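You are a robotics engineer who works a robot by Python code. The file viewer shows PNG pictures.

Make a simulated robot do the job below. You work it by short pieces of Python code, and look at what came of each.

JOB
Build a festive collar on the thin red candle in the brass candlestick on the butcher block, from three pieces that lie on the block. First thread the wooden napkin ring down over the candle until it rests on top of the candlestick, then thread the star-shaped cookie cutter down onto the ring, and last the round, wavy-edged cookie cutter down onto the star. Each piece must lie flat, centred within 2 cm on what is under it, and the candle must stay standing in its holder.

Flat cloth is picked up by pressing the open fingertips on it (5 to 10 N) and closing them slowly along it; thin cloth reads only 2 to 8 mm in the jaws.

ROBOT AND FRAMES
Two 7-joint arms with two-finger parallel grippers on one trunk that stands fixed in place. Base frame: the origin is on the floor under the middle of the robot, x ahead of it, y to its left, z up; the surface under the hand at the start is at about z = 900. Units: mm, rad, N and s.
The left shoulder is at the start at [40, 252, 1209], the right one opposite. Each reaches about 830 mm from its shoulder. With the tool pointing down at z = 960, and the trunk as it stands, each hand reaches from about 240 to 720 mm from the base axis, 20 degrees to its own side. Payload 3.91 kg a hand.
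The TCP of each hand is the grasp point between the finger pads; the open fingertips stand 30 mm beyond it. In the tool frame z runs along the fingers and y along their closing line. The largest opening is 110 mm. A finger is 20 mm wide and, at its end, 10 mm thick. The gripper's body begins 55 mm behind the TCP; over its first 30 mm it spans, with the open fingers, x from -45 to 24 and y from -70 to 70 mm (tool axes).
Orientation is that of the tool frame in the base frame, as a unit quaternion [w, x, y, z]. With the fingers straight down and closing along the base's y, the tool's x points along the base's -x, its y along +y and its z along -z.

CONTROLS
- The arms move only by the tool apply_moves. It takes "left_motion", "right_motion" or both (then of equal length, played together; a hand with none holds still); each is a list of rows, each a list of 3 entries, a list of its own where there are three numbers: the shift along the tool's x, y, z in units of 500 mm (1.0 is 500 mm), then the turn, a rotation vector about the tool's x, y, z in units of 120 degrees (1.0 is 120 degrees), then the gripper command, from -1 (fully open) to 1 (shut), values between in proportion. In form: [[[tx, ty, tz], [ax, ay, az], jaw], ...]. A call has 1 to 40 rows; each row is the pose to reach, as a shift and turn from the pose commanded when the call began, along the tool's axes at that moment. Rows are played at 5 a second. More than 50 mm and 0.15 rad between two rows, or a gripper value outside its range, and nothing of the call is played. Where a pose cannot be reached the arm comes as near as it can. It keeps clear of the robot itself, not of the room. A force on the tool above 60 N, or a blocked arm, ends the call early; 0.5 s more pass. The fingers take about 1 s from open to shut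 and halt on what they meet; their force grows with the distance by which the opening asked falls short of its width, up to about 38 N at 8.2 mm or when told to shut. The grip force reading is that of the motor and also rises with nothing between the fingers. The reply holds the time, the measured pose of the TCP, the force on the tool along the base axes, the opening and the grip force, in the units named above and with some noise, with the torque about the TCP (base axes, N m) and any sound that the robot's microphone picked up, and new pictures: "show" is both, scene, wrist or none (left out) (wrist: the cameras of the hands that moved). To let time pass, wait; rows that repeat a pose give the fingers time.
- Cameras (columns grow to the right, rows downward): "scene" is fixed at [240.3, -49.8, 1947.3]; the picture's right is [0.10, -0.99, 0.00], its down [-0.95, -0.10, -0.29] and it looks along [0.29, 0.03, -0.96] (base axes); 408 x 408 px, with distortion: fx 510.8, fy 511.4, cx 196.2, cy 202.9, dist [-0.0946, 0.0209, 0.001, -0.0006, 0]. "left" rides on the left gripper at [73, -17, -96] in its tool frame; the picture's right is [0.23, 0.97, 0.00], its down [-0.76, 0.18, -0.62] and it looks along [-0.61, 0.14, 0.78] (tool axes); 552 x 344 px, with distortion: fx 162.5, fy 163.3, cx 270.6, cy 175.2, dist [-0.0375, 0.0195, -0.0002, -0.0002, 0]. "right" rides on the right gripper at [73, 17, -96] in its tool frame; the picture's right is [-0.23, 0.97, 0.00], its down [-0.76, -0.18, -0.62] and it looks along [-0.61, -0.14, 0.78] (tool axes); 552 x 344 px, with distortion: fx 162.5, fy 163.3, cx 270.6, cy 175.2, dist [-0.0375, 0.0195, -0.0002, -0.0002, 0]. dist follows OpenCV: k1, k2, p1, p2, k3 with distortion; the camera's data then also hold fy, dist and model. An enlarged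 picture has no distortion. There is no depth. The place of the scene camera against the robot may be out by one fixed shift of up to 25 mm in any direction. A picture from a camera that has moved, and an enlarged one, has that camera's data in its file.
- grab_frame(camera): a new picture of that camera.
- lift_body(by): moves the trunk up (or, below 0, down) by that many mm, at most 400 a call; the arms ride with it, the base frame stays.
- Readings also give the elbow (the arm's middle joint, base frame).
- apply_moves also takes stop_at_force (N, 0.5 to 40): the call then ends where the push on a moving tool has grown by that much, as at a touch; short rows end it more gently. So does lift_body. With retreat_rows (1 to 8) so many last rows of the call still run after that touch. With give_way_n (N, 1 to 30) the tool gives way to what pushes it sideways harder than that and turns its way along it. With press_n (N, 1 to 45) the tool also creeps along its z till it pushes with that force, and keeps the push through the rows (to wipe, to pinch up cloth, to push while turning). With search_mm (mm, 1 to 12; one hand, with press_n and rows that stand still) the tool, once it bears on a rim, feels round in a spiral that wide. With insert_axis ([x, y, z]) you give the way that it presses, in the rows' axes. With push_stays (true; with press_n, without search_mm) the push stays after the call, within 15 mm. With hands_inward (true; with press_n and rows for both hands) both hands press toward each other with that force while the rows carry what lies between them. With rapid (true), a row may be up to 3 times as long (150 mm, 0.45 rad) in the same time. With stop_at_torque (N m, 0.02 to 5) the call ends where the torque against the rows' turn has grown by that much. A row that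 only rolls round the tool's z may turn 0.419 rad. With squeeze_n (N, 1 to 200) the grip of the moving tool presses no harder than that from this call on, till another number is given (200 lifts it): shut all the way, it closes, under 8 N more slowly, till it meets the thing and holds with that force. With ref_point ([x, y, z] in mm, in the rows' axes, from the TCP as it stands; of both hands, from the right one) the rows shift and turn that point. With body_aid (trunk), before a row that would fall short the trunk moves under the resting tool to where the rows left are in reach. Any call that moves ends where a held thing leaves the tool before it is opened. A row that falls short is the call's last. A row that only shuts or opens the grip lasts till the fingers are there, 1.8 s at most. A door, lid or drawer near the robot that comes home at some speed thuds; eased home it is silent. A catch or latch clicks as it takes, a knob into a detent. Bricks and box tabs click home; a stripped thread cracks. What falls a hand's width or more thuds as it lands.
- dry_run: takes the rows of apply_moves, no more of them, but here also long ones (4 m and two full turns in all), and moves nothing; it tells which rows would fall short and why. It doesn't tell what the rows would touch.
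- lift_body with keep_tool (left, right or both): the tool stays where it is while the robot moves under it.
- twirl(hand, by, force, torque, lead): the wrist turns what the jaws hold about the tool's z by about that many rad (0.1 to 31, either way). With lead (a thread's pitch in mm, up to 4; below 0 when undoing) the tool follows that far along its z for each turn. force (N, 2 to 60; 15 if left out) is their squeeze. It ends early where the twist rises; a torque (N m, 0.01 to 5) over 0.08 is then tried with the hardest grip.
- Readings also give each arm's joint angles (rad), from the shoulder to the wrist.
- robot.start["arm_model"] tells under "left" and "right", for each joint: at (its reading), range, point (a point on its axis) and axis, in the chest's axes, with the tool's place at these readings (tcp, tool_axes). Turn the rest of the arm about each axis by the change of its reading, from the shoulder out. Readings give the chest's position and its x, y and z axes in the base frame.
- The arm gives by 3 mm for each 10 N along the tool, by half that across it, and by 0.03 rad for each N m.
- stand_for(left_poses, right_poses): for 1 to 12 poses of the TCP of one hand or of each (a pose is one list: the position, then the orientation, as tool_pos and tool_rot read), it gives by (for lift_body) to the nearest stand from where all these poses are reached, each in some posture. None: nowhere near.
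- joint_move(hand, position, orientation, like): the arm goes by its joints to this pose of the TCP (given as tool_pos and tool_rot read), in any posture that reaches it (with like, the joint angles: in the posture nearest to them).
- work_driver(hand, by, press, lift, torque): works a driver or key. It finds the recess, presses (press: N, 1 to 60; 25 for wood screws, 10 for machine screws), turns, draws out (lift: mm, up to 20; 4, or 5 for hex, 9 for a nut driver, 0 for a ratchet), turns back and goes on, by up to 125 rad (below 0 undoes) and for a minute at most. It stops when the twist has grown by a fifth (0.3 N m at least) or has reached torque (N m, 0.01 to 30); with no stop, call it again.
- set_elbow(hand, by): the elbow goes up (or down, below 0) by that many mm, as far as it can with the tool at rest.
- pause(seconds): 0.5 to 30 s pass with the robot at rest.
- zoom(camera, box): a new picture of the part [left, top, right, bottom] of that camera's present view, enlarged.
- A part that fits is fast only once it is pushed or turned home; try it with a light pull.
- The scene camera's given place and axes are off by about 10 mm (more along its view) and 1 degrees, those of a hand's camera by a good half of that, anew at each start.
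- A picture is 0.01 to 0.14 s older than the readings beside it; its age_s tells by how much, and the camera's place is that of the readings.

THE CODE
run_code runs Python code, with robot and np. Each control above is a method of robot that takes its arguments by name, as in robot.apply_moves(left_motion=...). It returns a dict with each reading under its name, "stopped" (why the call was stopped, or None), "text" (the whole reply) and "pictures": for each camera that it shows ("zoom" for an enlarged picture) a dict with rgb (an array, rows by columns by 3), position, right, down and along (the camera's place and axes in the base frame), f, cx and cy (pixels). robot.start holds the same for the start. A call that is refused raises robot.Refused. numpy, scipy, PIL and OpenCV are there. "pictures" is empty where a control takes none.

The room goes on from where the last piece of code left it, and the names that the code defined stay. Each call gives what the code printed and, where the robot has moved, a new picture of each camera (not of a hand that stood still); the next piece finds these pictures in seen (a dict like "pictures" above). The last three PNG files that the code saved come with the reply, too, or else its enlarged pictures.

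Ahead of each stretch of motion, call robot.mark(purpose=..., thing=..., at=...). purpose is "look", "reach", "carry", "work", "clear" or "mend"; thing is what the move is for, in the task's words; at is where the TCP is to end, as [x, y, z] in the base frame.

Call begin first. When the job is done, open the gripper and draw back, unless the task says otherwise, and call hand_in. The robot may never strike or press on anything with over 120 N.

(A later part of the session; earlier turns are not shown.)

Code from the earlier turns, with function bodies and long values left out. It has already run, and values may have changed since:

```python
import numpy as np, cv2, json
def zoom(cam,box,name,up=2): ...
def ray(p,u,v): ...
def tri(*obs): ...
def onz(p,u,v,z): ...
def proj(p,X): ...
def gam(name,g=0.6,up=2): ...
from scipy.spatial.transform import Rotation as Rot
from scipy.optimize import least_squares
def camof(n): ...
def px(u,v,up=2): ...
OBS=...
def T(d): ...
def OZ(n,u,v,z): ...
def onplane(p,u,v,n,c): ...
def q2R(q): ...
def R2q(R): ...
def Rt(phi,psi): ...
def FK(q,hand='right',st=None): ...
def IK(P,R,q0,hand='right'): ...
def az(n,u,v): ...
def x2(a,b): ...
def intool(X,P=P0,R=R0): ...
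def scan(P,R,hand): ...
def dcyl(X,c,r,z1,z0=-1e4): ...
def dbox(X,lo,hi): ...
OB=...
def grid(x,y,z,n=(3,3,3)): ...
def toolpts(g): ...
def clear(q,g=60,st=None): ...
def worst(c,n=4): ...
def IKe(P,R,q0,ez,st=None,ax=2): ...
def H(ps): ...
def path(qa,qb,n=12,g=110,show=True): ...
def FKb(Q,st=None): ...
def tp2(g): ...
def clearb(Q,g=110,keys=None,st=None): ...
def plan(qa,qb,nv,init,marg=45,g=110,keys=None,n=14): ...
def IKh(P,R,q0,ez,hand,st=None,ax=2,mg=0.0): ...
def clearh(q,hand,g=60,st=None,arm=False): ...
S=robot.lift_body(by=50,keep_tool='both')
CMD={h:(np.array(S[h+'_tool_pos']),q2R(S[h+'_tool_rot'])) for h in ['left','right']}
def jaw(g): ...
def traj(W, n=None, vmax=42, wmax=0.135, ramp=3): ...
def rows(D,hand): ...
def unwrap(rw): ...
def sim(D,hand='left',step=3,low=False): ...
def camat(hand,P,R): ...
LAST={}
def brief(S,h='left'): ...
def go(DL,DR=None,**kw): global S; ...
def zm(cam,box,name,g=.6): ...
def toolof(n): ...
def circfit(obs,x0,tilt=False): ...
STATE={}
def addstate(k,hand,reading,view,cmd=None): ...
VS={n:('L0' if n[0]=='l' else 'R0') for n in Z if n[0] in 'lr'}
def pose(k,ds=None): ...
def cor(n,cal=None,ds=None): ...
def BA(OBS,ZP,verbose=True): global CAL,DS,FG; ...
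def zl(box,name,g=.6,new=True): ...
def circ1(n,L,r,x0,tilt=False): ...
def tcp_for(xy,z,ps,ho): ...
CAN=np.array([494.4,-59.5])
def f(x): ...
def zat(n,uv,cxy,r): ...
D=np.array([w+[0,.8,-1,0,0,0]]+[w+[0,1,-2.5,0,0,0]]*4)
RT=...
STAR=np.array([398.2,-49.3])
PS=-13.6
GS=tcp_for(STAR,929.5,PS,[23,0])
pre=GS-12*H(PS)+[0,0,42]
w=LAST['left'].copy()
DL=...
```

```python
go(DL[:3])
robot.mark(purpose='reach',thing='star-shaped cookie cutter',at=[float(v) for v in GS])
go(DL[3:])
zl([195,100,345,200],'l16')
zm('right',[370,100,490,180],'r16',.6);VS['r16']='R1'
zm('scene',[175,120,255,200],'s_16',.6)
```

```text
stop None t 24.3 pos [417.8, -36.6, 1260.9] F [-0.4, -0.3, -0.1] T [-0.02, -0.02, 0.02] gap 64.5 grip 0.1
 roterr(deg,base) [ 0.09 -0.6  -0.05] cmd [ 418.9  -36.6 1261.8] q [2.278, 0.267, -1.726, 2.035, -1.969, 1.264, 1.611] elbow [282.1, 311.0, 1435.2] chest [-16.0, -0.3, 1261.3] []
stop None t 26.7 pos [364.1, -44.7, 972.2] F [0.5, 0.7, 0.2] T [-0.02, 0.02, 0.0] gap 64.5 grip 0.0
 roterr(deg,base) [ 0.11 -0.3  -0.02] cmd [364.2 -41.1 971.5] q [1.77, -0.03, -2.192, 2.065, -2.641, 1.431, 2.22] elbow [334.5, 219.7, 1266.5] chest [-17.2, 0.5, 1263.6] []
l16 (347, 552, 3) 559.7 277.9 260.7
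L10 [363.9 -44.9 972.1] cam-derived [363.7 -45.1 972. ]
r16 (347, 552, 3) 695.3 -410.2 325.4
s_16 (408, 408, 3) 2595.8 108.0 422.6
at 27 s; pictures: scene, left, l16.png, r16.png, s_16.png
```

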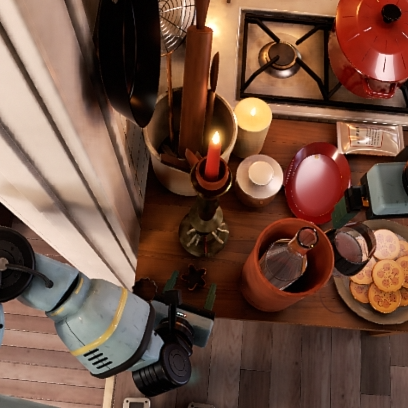

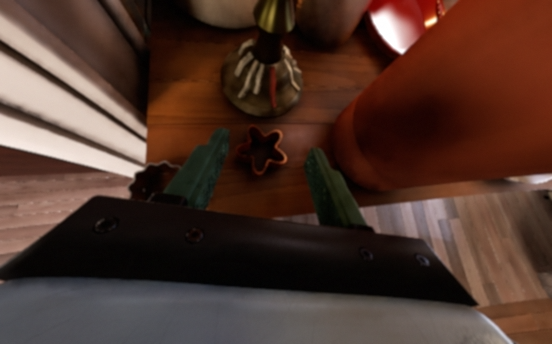

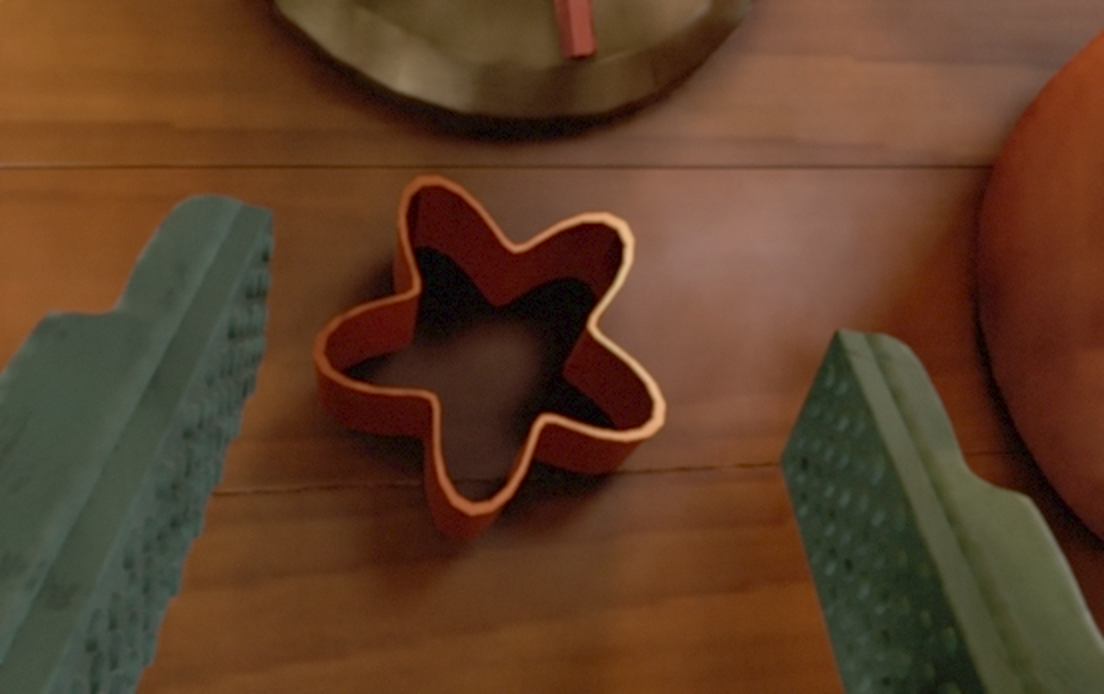

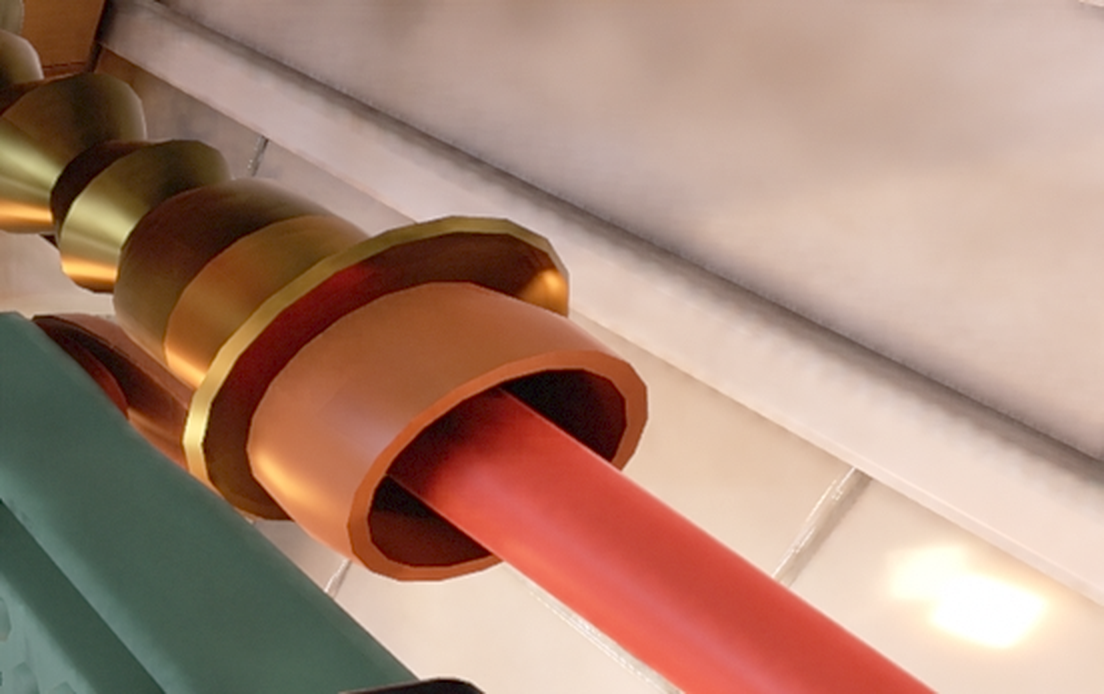

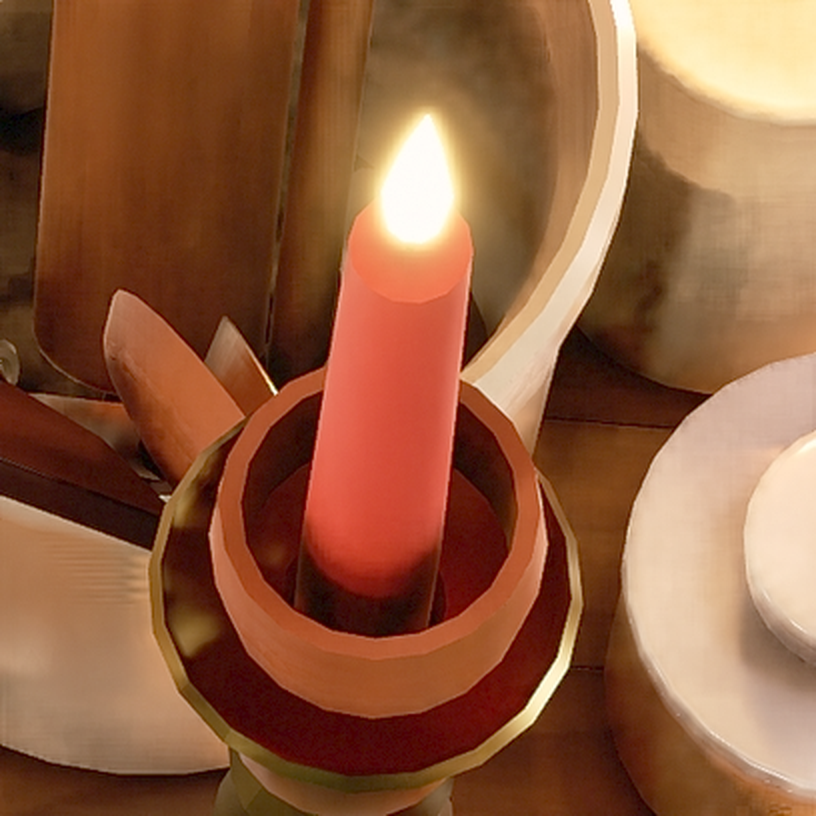

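```python
IN16={'i1':(433,397),'i2':(415,292),'i3':(517,250),'i4':(592,326),'i5':(543,418)}
for k,uv in IN16.items(): print(k,T({**OBS[k],'l16':uv}))
zt=921
I=np.array([OZ('l16',*uv,zt) for uv in IN16.values()]);c=I.mean(0);print(c,np.linalg.norm(I-c,axis=1),np.degrees(np.arctan2(*(I-c)[:,1::-1].T))%72)
TP=np.array([OZ('l16',*uv,zt) for uv in [(473,511),(319,352),(422,181),(620,222),(658,420)]]);print(TP.mean(0),np.linalg.norm(TP-c,axis=1),np.degrees(np.arctan2(*(TP-c)[:,1::-1].T))%72)
ch=TP[1]-TP[4];print('chord az',np.degrees(np.arctan2(ch[1],ch[0]))-90,np.linalg.norm(ch),'mid',(TP[1]+TP[4])/2)
def zvert(n,uv,xy):
    o,d=ray(cor(n),*px(*uv));t=(xy-o[:2])@d[:2]/(d[:2]@d[:2]);return (o+t*d).round(1)
print('bottom',zvert('l16',(497,307),I[2,:2]),zvert('l16',(563,373),I[3,:2]))
P,R=pose(VS['l16']);print(P,CMD['left'][0])
SM=np.vstack([I,TP])-c
```

```text
i1 (array([389.3, -38.8, 921.7]), [0.1, 0.3, 0.3, 0.6, 0.3, 0.8])
i2 (array([405.6, -37.5, 921.4]), [0.3, 0.4, 0.2, 0.2, 0.4, 0.3, 0.5])
i3 (array([411.7, -52.7, 922. ]), [0.5, 0.3, 0.5, 0.4, 0.9])
i4 (array([399.1, -63.4, 921.6]), [0.1, 0.6, 0.4, 0.6, 1.0])
i5 (array([385.5, -54.8, 920.7]), [0.6, 0.3, 0.2, 0.3, 0.5, 0.9])
[399.14 -49.98 921.  ] [13.992 14.129 14.035 14.068 13.861] [58.246 59.551 57.053 58.73  58.124]
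[399.34 -50.   921.  ] [26.884 26.531 26.658 26.97  26.57 ] [22.491 21.544 21.754 23.754 22.356]
chord az -14.063697121557652 50.61719075571065 mid [391.35 -48.05 921.  ]
bottom [412.7 -53.5 897.8] [400.4 -63.8 898.2]
[363.878 -44.903 972.086] [364.181 -41.07  971.5  ]
at 27 s; pictures: none, as the robot has not moved
```

```python
w=LAST['left'].copy();d=np.array([11.9,0.2,-42.8])
go(traj([w,w+[*(d*[.75,1,.5]),0,0,0],w+[*d,0,0,0]],vmax=14,ramp=2))
zl([195,100,345,200],'l17')
```

```text
stop None t 28.1 pos [376.7, -40.4, 929.3] F [0.3, 0.0, 0.1] T [0.07, 0.0, 0.0] gap 64.5 grip 0.0
 roterr(deg,base) [ 0.   -0.29 -0.07] cmd [376.1 -40.9 928.7] q [1.689, -0.042, -2.267, 1.963, -2.726, 1.375, 2.238] elbow [332.7, 217.8, 1242.0] chest [-16.7, 0.7, 1263.3] []
l17 (347, 552, 3) 559.7 277.9 260.7
L11 [376.  -41.1 929.3] cam-derived [375.3 -41.8 929.2]
at 28 s; pictures: scene, left, l17.png
```

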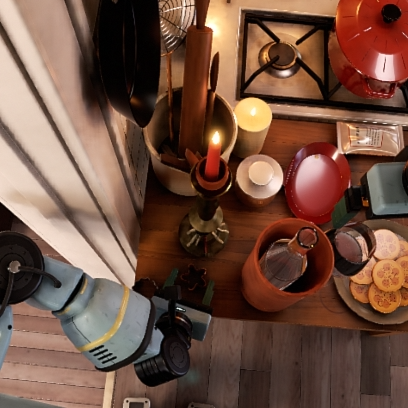

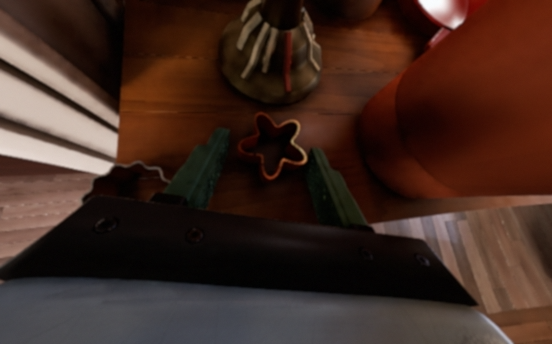

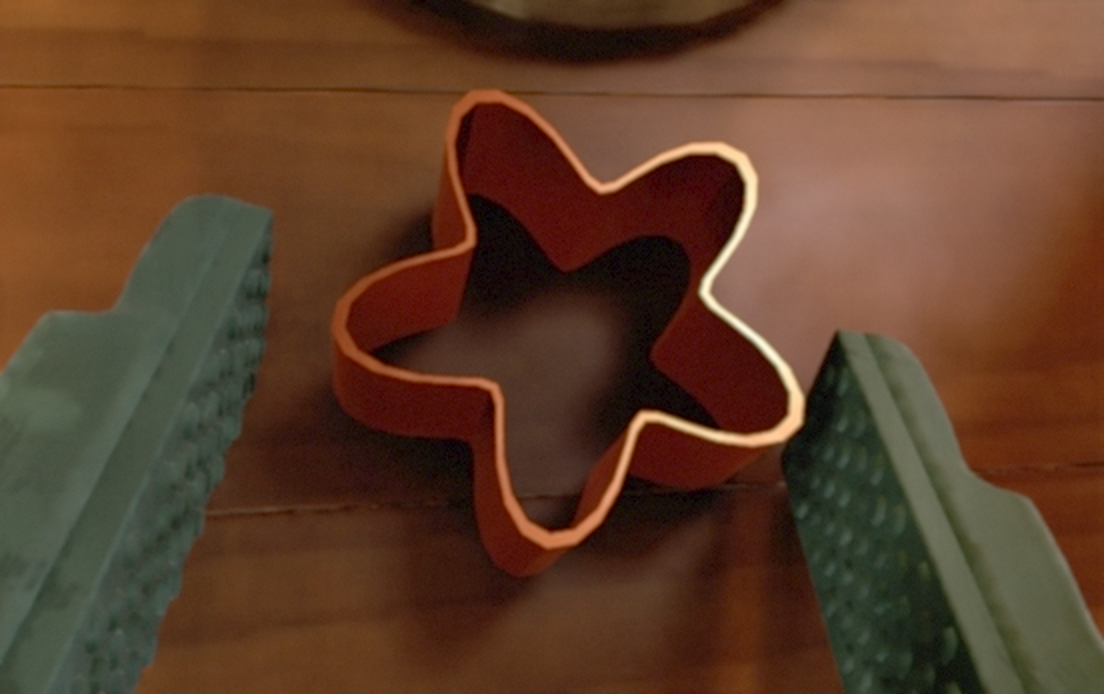

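```python
def starfit(n,top,bot={},x0=None,tilt=False):
    # top: dict idx->uv (0-4 inner, 5-9 tips)
    p=cor(n);P,R=pose(VS[n]);M=np.array([SM[i] for i in top]+[SM[i]*.955+[0,0,-23] for i in bot]);U=np.array([px(*uv) for uv in list(top.values())+list(bot.values())])
    def f(x): return (proj(p,Rot.from_rotvec([*(x[4:] if tilt else (0,0)),x[3]]).apply(M)+x[:3])-U).ravel()
    s=least_squares(f,np.r_[P+[22,-5,-8],0,[0,0] if tilt else []]);return s.x,np.abs(s.fun).max().round(1)
top17=dict(enumerate([(495,386),(471,245),(603,189),(704,293),(643,415),(554,541),(338,322),(480,97),(738,156),(793,423)]))
x,e=starfit('l17',top17,{2:(566,271),3:(649,356),1:(457,320)});P,R=pose(VS['l17']);print(x,e,(x[:3]-P)@H(PS),(x[:3]-P)@H(PS+90),(x[:3]-P)[2])
print(starfit('l17',top17,{2:(566,271),3:(649,356),1:(457,320)},tilt=True))
lat=(x[:3]-P)@H(PS+90)
w=LAST['left'].copy();w[:3]+=lat*.9*H(PS+90);w1=w.copy();w1[5]=60;w[5]=0
go(np.array([w1,w]),squeeze_n=18)
zl([195,100,345,200],'l18')
```

```text
[399.277 -48.973 920.854  -0.005] 2.6 24.46471639831535 -2.201085066201686 -8.414214186858317
(array([399.295, -49.057, 920.539,  -0.004,   0.002,  -0.018]), np.float64(2.2))
stop None t 29.2 pos [376.2, -42.9, 928.6] F [0.2, 0.1, -0.1] T [0.02, -0.04, -0.01] gap 52.9 grip 17.9
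 roterr(deg,base) [ 0.   -0.29 -0.07] cmd [375.6 -42.8 928.7] q [1.688, -0.044, -2.264, 1.96, -2.724, 1.375, 2.236] elbow [334.7, 214.0, 1239.5] chest [-17.5, 0.2, 1262.5] []
l18 (347, 552, 3) 559.7 277.9 260.7
L12 [375.4 -43.7 928.8] cam-derived [374.6 -44.6 928.9]
at 29 s; pictures: scene, left, l18.png
```

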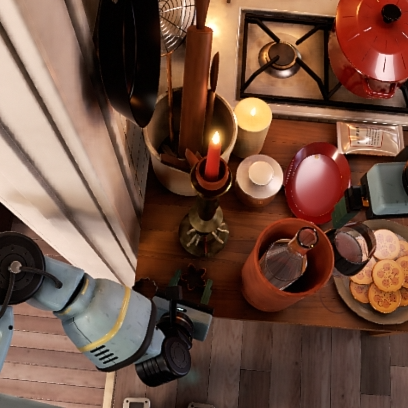

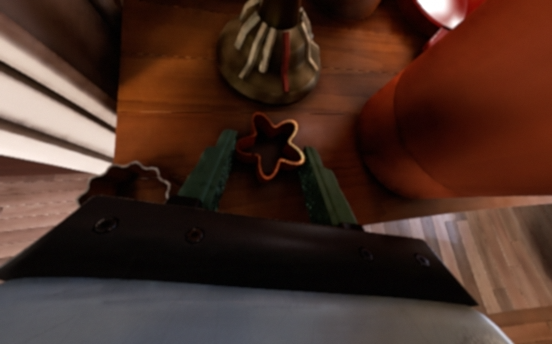

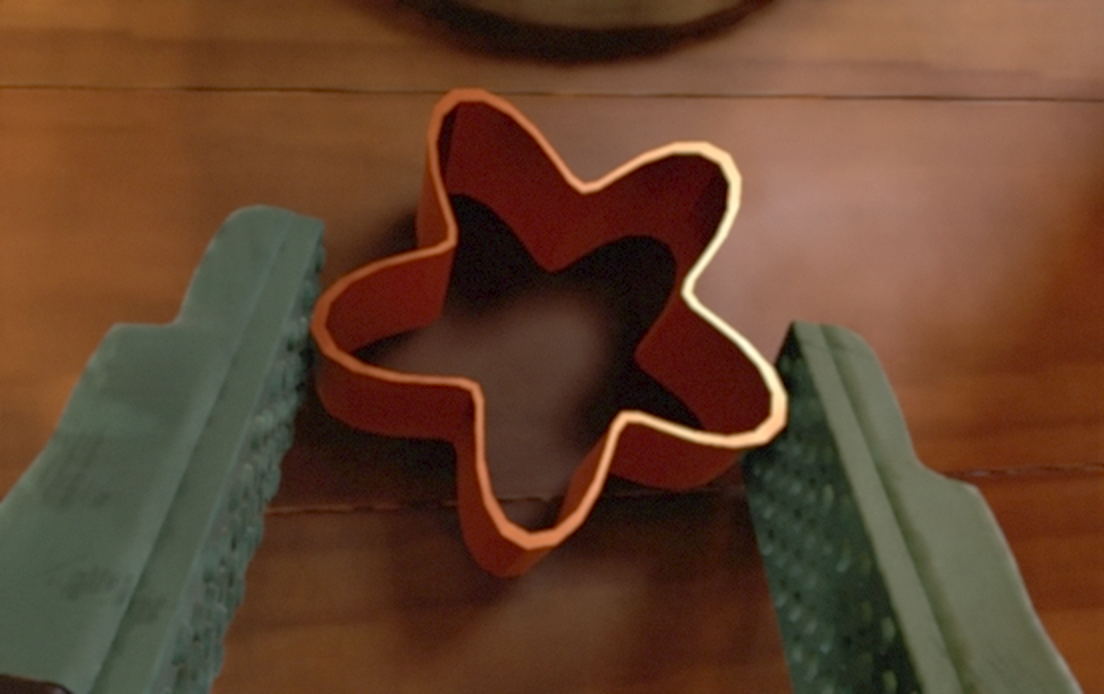

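```python
w=LAST['left'].copy();HO=np.array([24.5,0]);P2=-18
top=tcp_for([495.2,-60.4],1420,P2,HO)+[1.5,1,0]
DL=traj([w,[w[0]-3,w[1],990,50,PS,0],[380,-36,1200,50,-16,0],[400,-33,1365,50,P2,0],[438,-42,1417,50,P2,0],[*top,50,P2,0]],vmax=34,ramp=4);PS=P2
print(robot.dry_run(left_motion=rows(DL,'left'))['text'])
robot.mark(purpose='carry',thing='star-shaped cookie cutter',at=[float(top[0]),float(top[1]),1291.])
go(DL)
zl([195,100,345,200],'l19')
zm('scene',[165,95,265,205],'s_19',.7)
```

```text
every row is in reach
stop stopped in row 6 (left hand): the held thing left the tool; the commanded pose is now the measured one t 31.0 pos [376.0, -43.3, 1078.1] F [0.8, 0.7, -0.2] T [0.01, 0.02, -0.01] gap 35.6 grip 0.0
 roterr(deg,base) [0. 0. 0.] cmd [ 376.   -43.3 1078.1] q [1.995, 0.07, -2.005, 2.169, -2.403, 1.398, 2.086] elbow [324.0, 247.3, 1349.7] chest [-17.7, 0.1, 1262.8] []
l19 (347, 552, 3) 559.7 277.9 260.7
L13 [ 374.6  -42.8 1078.2] cam-derived [ 373.2  -42.3 1078.4]
s_19 (408, 408, 3) 1884.0 133.9 400.2
at 32 s; pictures: scene, left, l19.png, s_19.png
```

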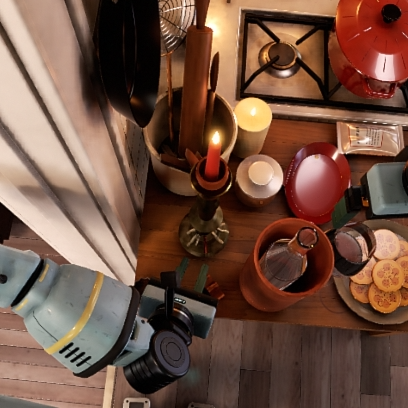

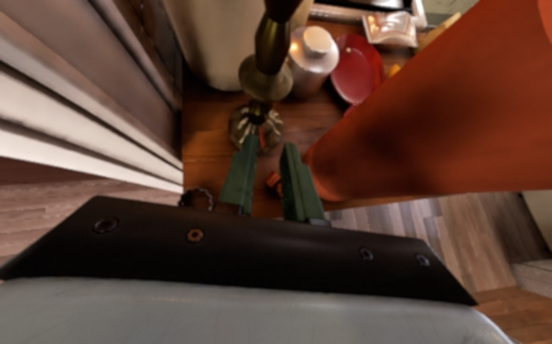

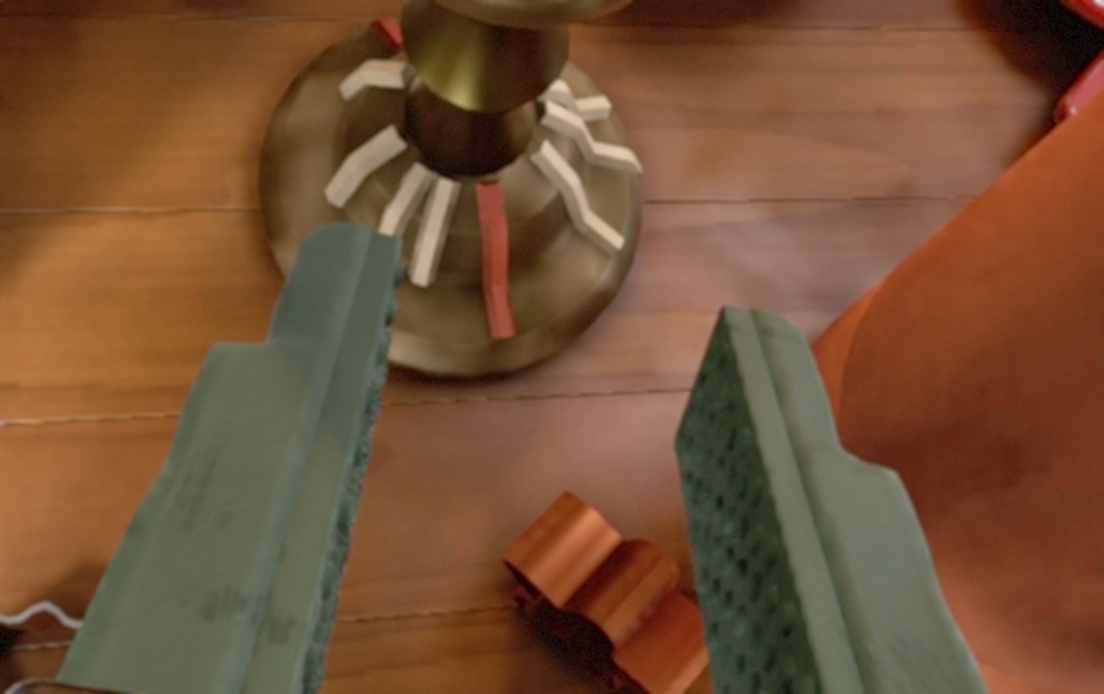

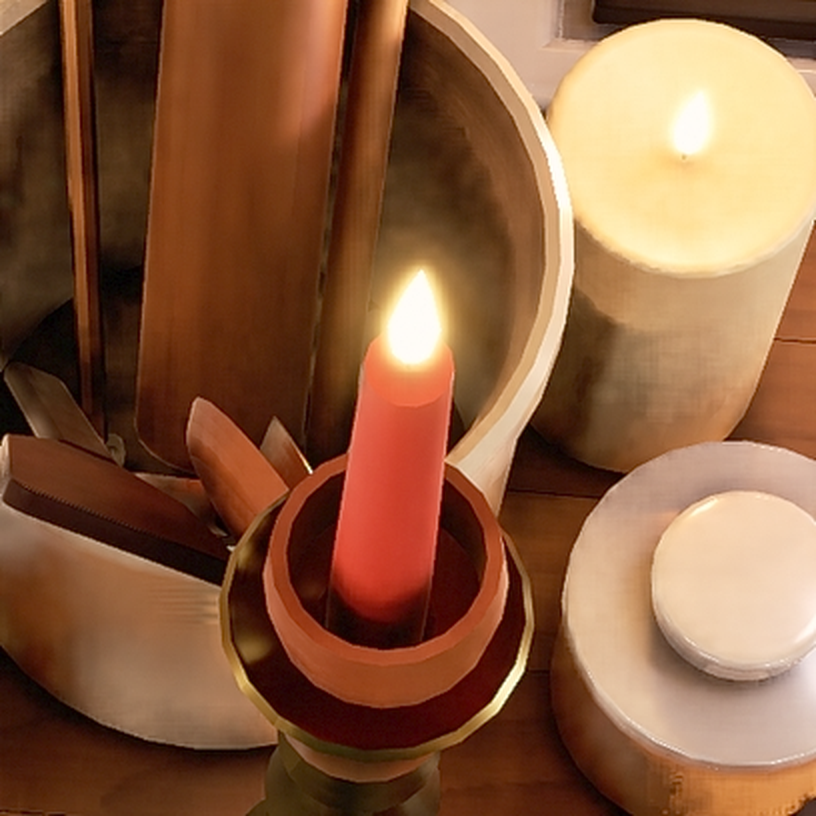

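```python
print(S['text'])
zl([235,150,330,210],'l20',new=False)
zm('scene',[170,250,250,330],'s_20',.55)
zl([150,90,400,240],'l21',new=False)
```

```text
clock: 31.0
left_tool_pos: [376.0, -43.3, 1078.1]
left_tool_rot: [0.051, 0.899, -0.111, 0.421]
left_contact_force: [0.8, 0.7, -0.2]
left_wrist_torque: [0.01, 0.02, -0.01]
left_finger_gap: 35.6
left_grasp_force: 0.0
left_joint angles: [1.995, 0.07, -2.005, 2.169, -2.403, 1.398, 2.086]
left_elbow: [324.0, 247.3, 1349.7]
right_tool_pos: [425.2, -273.8, 1359.0]
right_tool_rot: [0.0, -0.069, 0.998, 0.001]
right_contact_force: [0.7, 0.0, -0.8]
right_wrist_torque: [0.02, 0.0, 0.01]
right_finger_gap: 109.9
right_grasp_force: 0.0
right_joint angles: [2.407, 0.747, -1.747, 1.487, -1.065, 1.922, -2.494]
right_elbow: [204.4, -455.7, 1432.2]
left joints allow a turn about the tool's z of: [1.571, -1.571]
trunk travel left (down, up): [-514.0, 0.0]
chest position: [-17.7, 0.1, 1262.8]
chest axes: [[0.9928, 0.0, -0.1196], [0.0, 1.0, 0.0001], [0.1196, -0.0001, 0.9928]]
stopped in row 6 (left hand): the held thing left the tool; the commanded pose is now the measured one
l20 (347, 552, 3) 938.1 206.3 145.3
s_20 (408, 408, 3) 2584.7 133.5 -238.4
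l21 (347, 552, 3) 352.5 266.0 195.6
at 33 s; pictures: l20.png, s_20.png, l21.png
```

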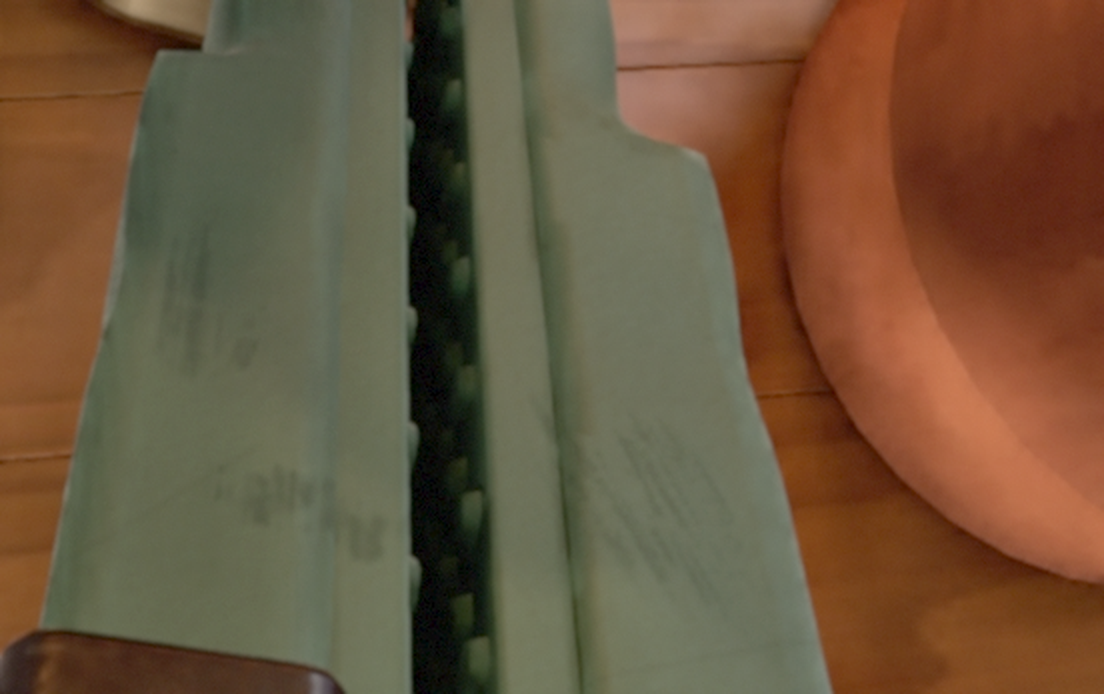

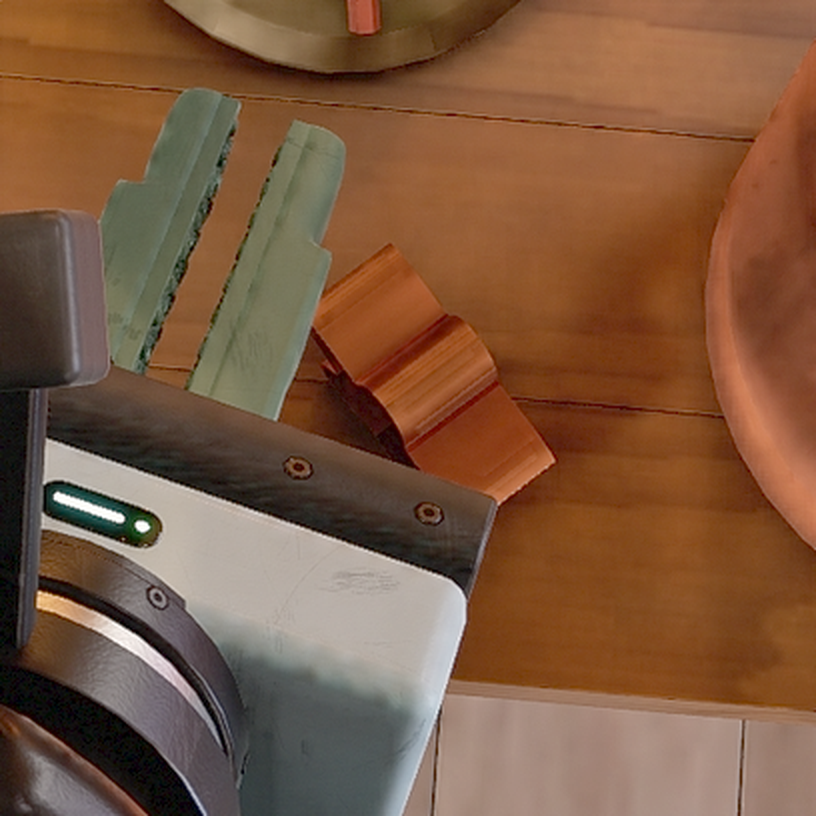

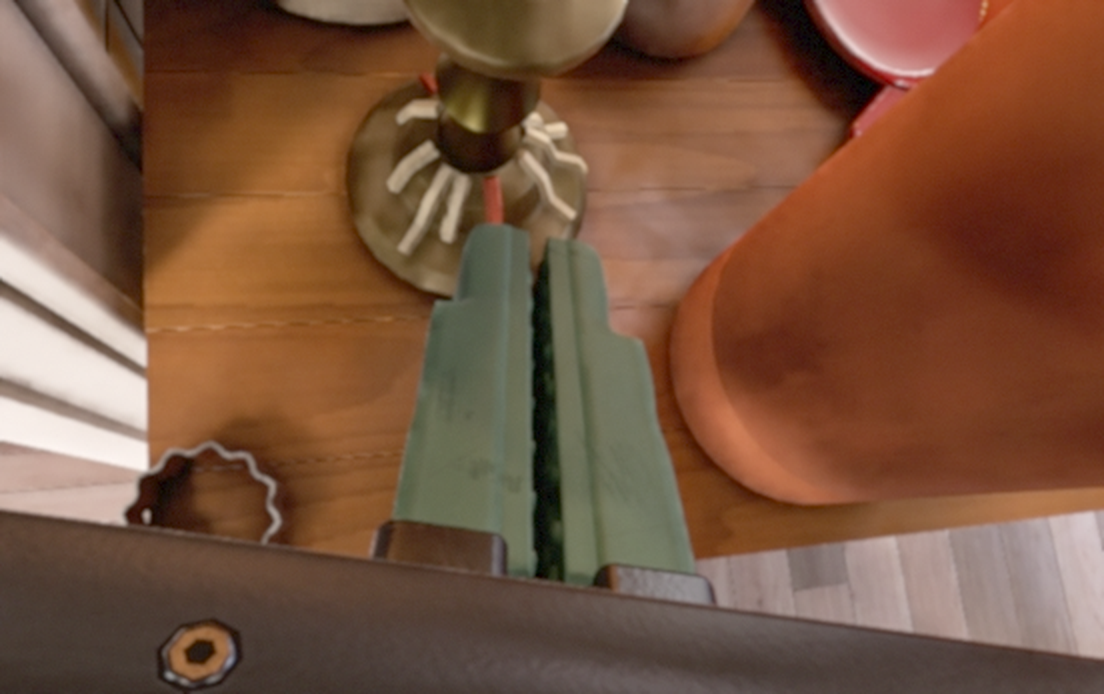

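```python
zm('scene',[185,265,240,320],'s_22',.55)
for n,L in [('s_20',[(325,292),(391,243),(555,461),(500,503)]),('l19',[(503,556),(567,490),(710,660),(670,692)])]:
    p=np.array([OZ(n,*uv,929) for uv in L]);print(n,p.tolist(),np.degrees(np.arctan2(*(p[1]-p[0])[1::-1])),np.degrees(np.arctan2(*(p[2]-p[3])[1::-1])),np.degrees(np.arctan2(*(p[1]-p[2])[1::-1])),np.linalg.norm(p[1]-p[2]))
print(T({'s_20':(391,243),'l19':(567,490)}))
print([OZ('s_20',*uv,903) for uv in [(706,310),(745,470),(810,545),(760,140)]],[OZ('l21',*uv,903) for uv in [(670,350),(720,460),(820,504)]])
```

```text
s_22 (408, 408, 3) 3762.1 82.9 -457.7
s_20 [[394.6, -64.2, 929.0], [405.2, -76.1, 929.0], [366.5, -110.7, 929.0], [357.7, -100.8, 929.0]] -48.3067464802426 -48.36646066342978 41.79852432789276 51.91194467557539
l19 [[391.2, -59.8, 929.0], [405.8, -76.6, 929.0], [362.8, -106.5, 929.0], [356.3, -95.9, 929.0]] -49.00780454237229 -58.48306002740525 34.81277542272316 52.37375296844785
(array([404.9, -75.9, 932.3]), [0.2, 0.2])
[array([ 402.2, -139.9,  903. ]), array([ 371.6, -149.5,  903. ]), array([ 358.3, -163. ,  903. ]), array([ 437. , -148.5,  903. ])] [array([ 416.9, -140.6,  903. ]), array([ 367.8, -156.1,  903. ]), array([ 345., -199.,  903.])]
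at 33 s; pictures: s_22.png
```

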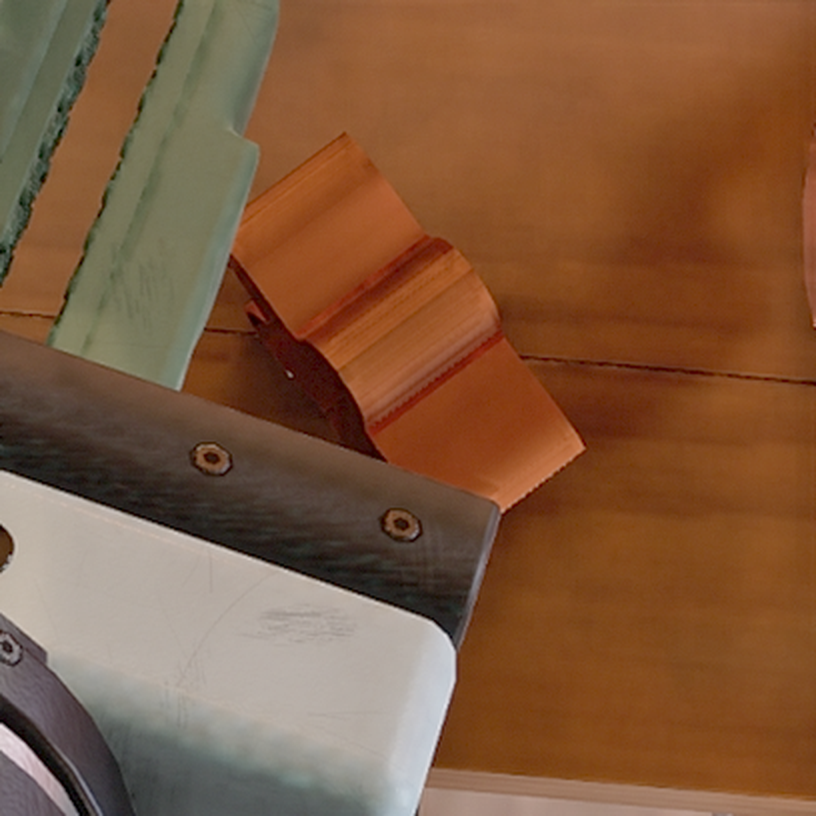

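```python
OB['cooler']=lambda X:dcyl(X,(400,-198),61,1162)
OB['stick']=lambda X:np.min([dcyl(X,CAN,55,922),dcyl(X,CAN,34,1260,1005),dcyl(X,CAN,22,1230),dcyl(X,CAN,10,1385)],0)
OB.pop('star')
A=-48.4;SC=np.array([378.4,-85.1,899.]);PIV=SC-11.15*H(A);PH=38
def tcp_corner(px_,pz):
    f=np.radians(PH);return PIV+(px_-(30*np.sin(f)-10*np.cos(f)))*H(A)+[0,0,pz+30*np.cos(f)+10*np.sin(f)]
def pxc(th,pz):
    t=np.radians(th);c=(22.3*np.cos(t)-50*np.sin(t),22.3*np.sin(t)+50*np.cos(t));return c[0]+(c[1]-pz)*np.tan(np.radians(PH))
R=CMD['left'][1];w0=np.array([*CMD['left'][0],np.degrees(np.arccos(-R[2,2])),np.degrees(np.arctan2(R[1,2],R[0,2])),0]);print(w0)
p0=pxc(0,37)+5
DA=traj([w0,[*tcp_corner(p0-4,72),PH,A,0],[*tcp_corner(p0,37),PH,A,0]],vmax=20,wmax=.12,ramp=2);sim(DA,step=1)
DB=np.array([[*tcp_corner(pxc(t,z),z),PH,A,0] for t,z in [(0,37.5),(4,39),(8,40.5),(12,41.7),(16,42.6),(21,43.4),(27,44),(34,44.5)]]);print(DB.round(1))
print(robot.dry_run(left_motion=rows(np.vstack([DA,DB]),'left'))['text'])
L=SC-36*H(A)
for ph in (60,68):
  for ps in (-30.4,5.6):
    f=np.radians(ph);g=[*(L-10*H(ps)+[0,0,3+30*np.cos(f)+10*np.sin(f)]),ph,ps,64]
    DC=traj([DB[-1],np.array(g)+[-8,0,35,0,0,0],g]);print(ph,ps,robot.dry_run(left_motion=rows(np.vstack([DA,DB,DC]),'left'))['text']);sim(np.vstack([DA,DB,DC]),step=100)
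```

```text
[ 376.     -43.3   1078.1     50.175  -13.946    0.   ]
0 [ 376.  -47. 1078.   49.  -17.    0.] [ 2.    0.08 -2.01  2.16 -2.4   1.34  2.04] 0.0 [ 324.  253. 1349.] [('chest', 33), ('frame', 42), ('stick', 54)]
1 [ 377.  -55. 1076.   47.  -23.    0.] [ 2.    0.11 -2.01  2.15 -2.4   1.22  1.94] 0.0 [ 323.  262. 1352.] [('chest', 37), ('frame', 44), ('stick', 53)]
2 [ 378.  -63. 1071.   45.  -29.    0.] [ 2.01  0.13 -2.02  2.13 -2.39  1.11  1.83] 0.0 [ 323.  268. 1352.] [('chest', 39), ('frame', 46), ('cooler', 52)]
3 [ 379.  -71. 1062.   43.  -35.    0.] [ 2.01  0.13 -2.04  2.09 -2.36  0.99  1.72] 0.0 [ 323.  270. 1352.] [('chest', 40), ('cooler', 42), ('frame', 46)]
4 [ 381.  -79. 1048.   40.  -42.    0.] [ 2.    0.12 -2.07  2.04 -2.34  0.87  1.61] 0.0 [ 324.  267. 1348.] [('cooler', 33), ('chest', 39), ('stick', 42)]
5 [ 383.  -86. 1031.   39.  -46.    0.] [ 1.98  0.1  -2.1   1.99 -2.32  0.78  1.53] 0.0 [ 326.  261. 1341.] [('cooler', 25), ('chest', 37), ('stick', 39)]
6 [ 385.  -91. 1013.   38.  -48.    0.] [ 1.95  0.08 -2.12  1.95 -2.34  0.74  1.49] 0.0 [ 329.  254. 1329.] [('cooler', 19), ('chest', 36), ('frame', 37)]
7 [387. -95. 994.  38. -48.   0.] [ 1.9   0.07 -2.14  1.91 -2.37  0.73  1.5 ] 0.0 [ 332.  249. 1314.] [('cooler', 16), ('frame', 34), ('chest', 35)]
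8 [388. -96. 975.  38. -48.   0.] [ 1.85  0.06 -2.16  1.88 -2.42  0.73  1.51] 0.0 [ 334.  246. 1298.] [('cooler', 14), ('frame', 32), ('chest', 35)]
9 [389. -97. 966.  38. -48.   0.] [ 1.83  0.05 -2.16  1.87 -2.44  0.73  1.51] 0.0 [ 335.  245. 1289.] [('cooler', 14), ('frame', 31), ('bottle', 34)]
[[385.3 -92.8 966.3  38.  -48.4   0. ]
 [382.9 -90.1 967.8  38.  -48.4   0. ]
 [380.3 -87.2 969.3  38.  -48.4   0. ]
 [377.7 -84.3 970.5  38.  -48.4   0. ]
 [375.1 -81.3 971.4  38.  -48.4   0. ]
 [371.7 -77.6 972.2  38.  -48.4   0. ]
 [367.6 -73.  972.8  38.  -48.4   0. ]
 [362.6 -67.3 973.3  38.  -48.4   0. ]]
every row is in reach
60 -30.4 left hand would fall short: row 22, 23, 24, 25 (row 22: joint 5 at its end (1 is at the shoulder); short by 7.0 mm and 0.122 rad; another posture of the arm reaches the last pose; with body_aid the robot looks for a place from which the rows are in reach)
0 [ 376.  -47. 1078.   49.  -17.    0.] [ 2.    0.08 -2.01  2.16 -2.4   1.34  2.04] 0.0 [ 324.  253. 1349.] [('chest', 33), ('frame', 42), ('stick', 54)]
24 [346. -53. 926.  60. -30.  64.] [ 1.92 -0.38 -2.57  2.05 -2.86  1.32  2.64] 22.3 [ 303.  113. 1305.] [('chest', -20), ('table', 8), ('wavy', 30)]
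60 5.6 every row is in reach
0 [ 376.  -47. 1078.   49.  -17.    0.] [ 2.    0.08 -2.01  2.16 -2.4   1.34  2.04] 0.0 [ 324.  253. 1349.] [('chest', 33), ('frame', 42), ('stick', 54)]
28 [345. -59. 926.  60.   6.  64.] [ 1.42 -0.18 -2.15  1.81 -2.77  1.87  2.31] 0.0 [ 309.  169. 1158.] [('table', 2), ('chest', 4), ('wavy', 31)]
68 -30.4 left hand would fall short: row 22, 23, 24, 25, 26 (row 22: joint 5 at its end (1 is at the shoulder); short by 8.0 mm and 0.14 rad; another posture of the arm reaches the last pose; with body_aid the robot looks for a place from which the rows are in reach)
0 [ 376.  -47. 1078.   49.  -17.    0.] [ 2.    0.08 -2.01  2.16 -2.4   1.34  2.04] 0.0 [ 324.  253. 1349.] [('chest', 33), ('frame', 42), ('stick', 54)]
25 [346. -53. 923.  68. -30.  64.] [ 1.87 -0.4  -2.57  2.03 -2.86  1.47  2.64] 42.7 [ 302.  107. 1289.] [('chest', -19), ('table', 14), ('cooler', 34)]
68 5.6 every row is in reach
0 [ 376.  -47. 1078.   49.  -17.    0.] [ 2.    0.08 -2.01  2.16 -2.4   1.34  2.04] 0.0 [ 324.  253. 1349.] [('chest', 33), ('frame', 42), ('stick', 54)]
28 [345. -59. 923.  68.   6.  64.] [ 1.39 -0.22 -2.23  1.76 -2.86  1.94  2.35] 0.0 [ 302.  155. 1149.] [('chest', -3), ('table', 2), ('wavy', 31)]
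at 33 s; pictures: scene, left
```

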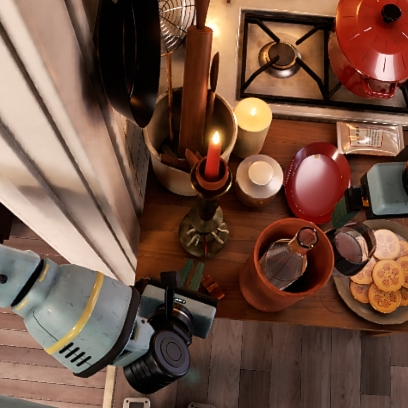

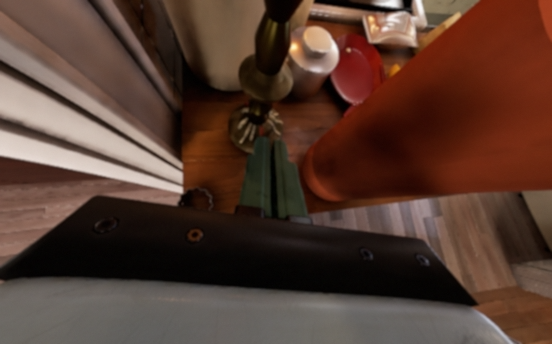

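```python
CMD['left']=(STATE[VS['l19']][0].copy(),STATE[VS['l19']][1])
robot.mark(purpose='mend',thing='star-shaped cookie cutter',at=[float(v) for v in DB[-1][:3]])
go(DA)
zl([170,100,370,230],'l23')
zm('scene',[170,240,270,340],'s_23',.55)
```

```text
stop None t 35.1 pos [389.8, -95.8, 968.8] F [0.8, -0.3, 0.0] T [0.0, 0.03, 0.0] gap 0.3 grip 0.0
 roterr(deg,base) [0.18 0.06 0.12] cmd [388.8 -96.9 965.8] q [1.833, 0.061, -2.155, 1.873, -2.436, 0.735, 1.501] elbow [336.0, 244.5, 1287.5] chest [-17.6, 0.3, 1262.5] []
l23 (347, 552, 3) 429.0 277.4 200.6
L14 [388.7 -96.2 969. ] cam-derived [387.7 -96.6 969.2]
s_23 (408, 408, 3) 2064.6 106.6 -150.0
at 35 s; pictures: scene, left, l23.png, s_23.png
```

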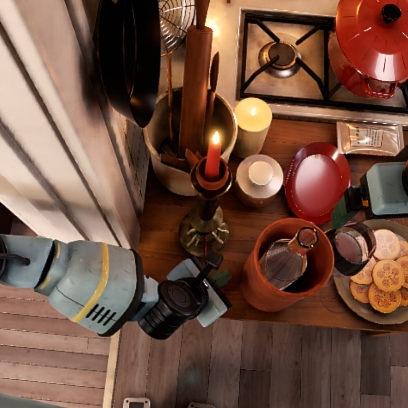

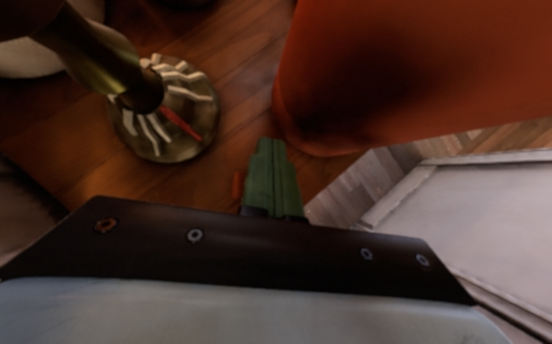

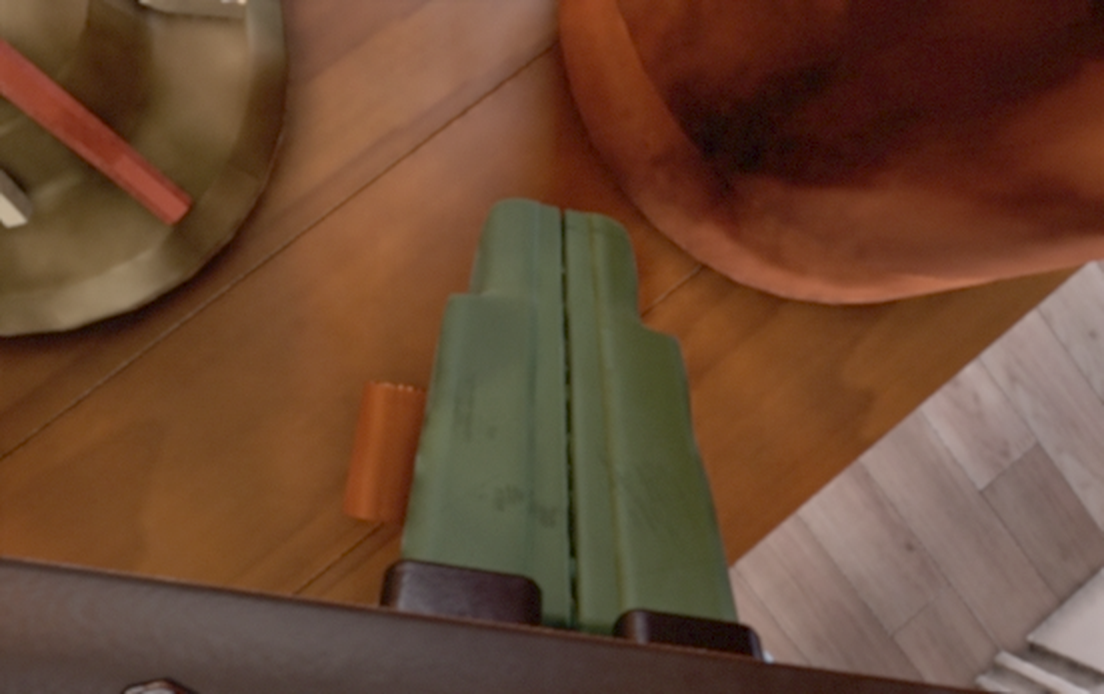

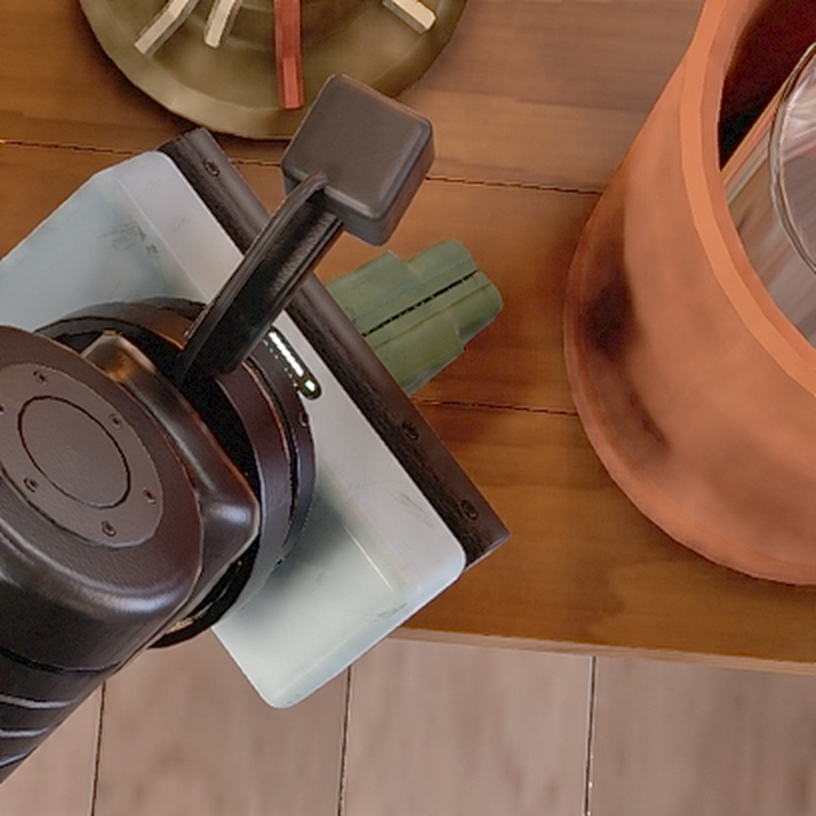

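```python
a,b=OZ('l23',368,382,929),OZ('l23',345,512,929);print(a,b)
assert np.linalg.norm(a[:2]-[405.2,-76.1])<3.5
D=DB.copy();D[:,2]-=2;e=D[-1]
D=np.vstack([D,[*(e[:3]-4*H(A)+[0,0,2]),PH,A,0],[*(e[:3]-7*H(A)+[0,0,10]),PH+1,A+2,0]])
D=np.vstack([D,traj([D[-1],[340,-58,985,54,-5,70]],vmax=20,wmax=.13,ramp=2)]);print(len(D))
print(robot.dry_run(left_motion=rows(D,'left'))['text'])
go(D);print(S['text'][-200:])
zl([195,110,345,210],'l24')
zm('scene',[150,250,250,350],'s_24',.55)
```

```text
[404.6 -76.4 929. ] [389.7 -59.7 929. ]
17
every row is in reach
stop None t 38.9 pos [339.9, -58.6, 986.8] F [0.1, -0.8, -0.3] T [0.01, -0.05, 0.01] gap 69.7 grip 0.1
 roterr(deg,base) [-0.12 -0.2  -0.08] cmd [340. -58. 985.] q [1.642, -0.098, -2.082, 2.044, -2.63, 1.723, 2.246] elbow [328.2, 191.6, 1228.7] chest [-17.9, -0.1, 1262.9] []
t the tool's z of: [1.047, -1.047]
trunk travel left (down, up): [-514.0, 0.0]
chest position: [-17.9, -0.1, 1262.9]
chest axes: [[0.9933, 0.0, -0.1154], [0.0, 1.0, -0.0001], [0.1154, 0.0001, 0.9933]]
l24 (347, 552, 3) 560.2 277.9 226.0
L15 [339.1 -58.6 986.6] cam-derived [338.4 -58.6 986.4]
s_24 (408, 408, 3) 2062.9 188.4 -190.3
at 39 s; pictures: scene, left, l24.png, s_24.png
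```

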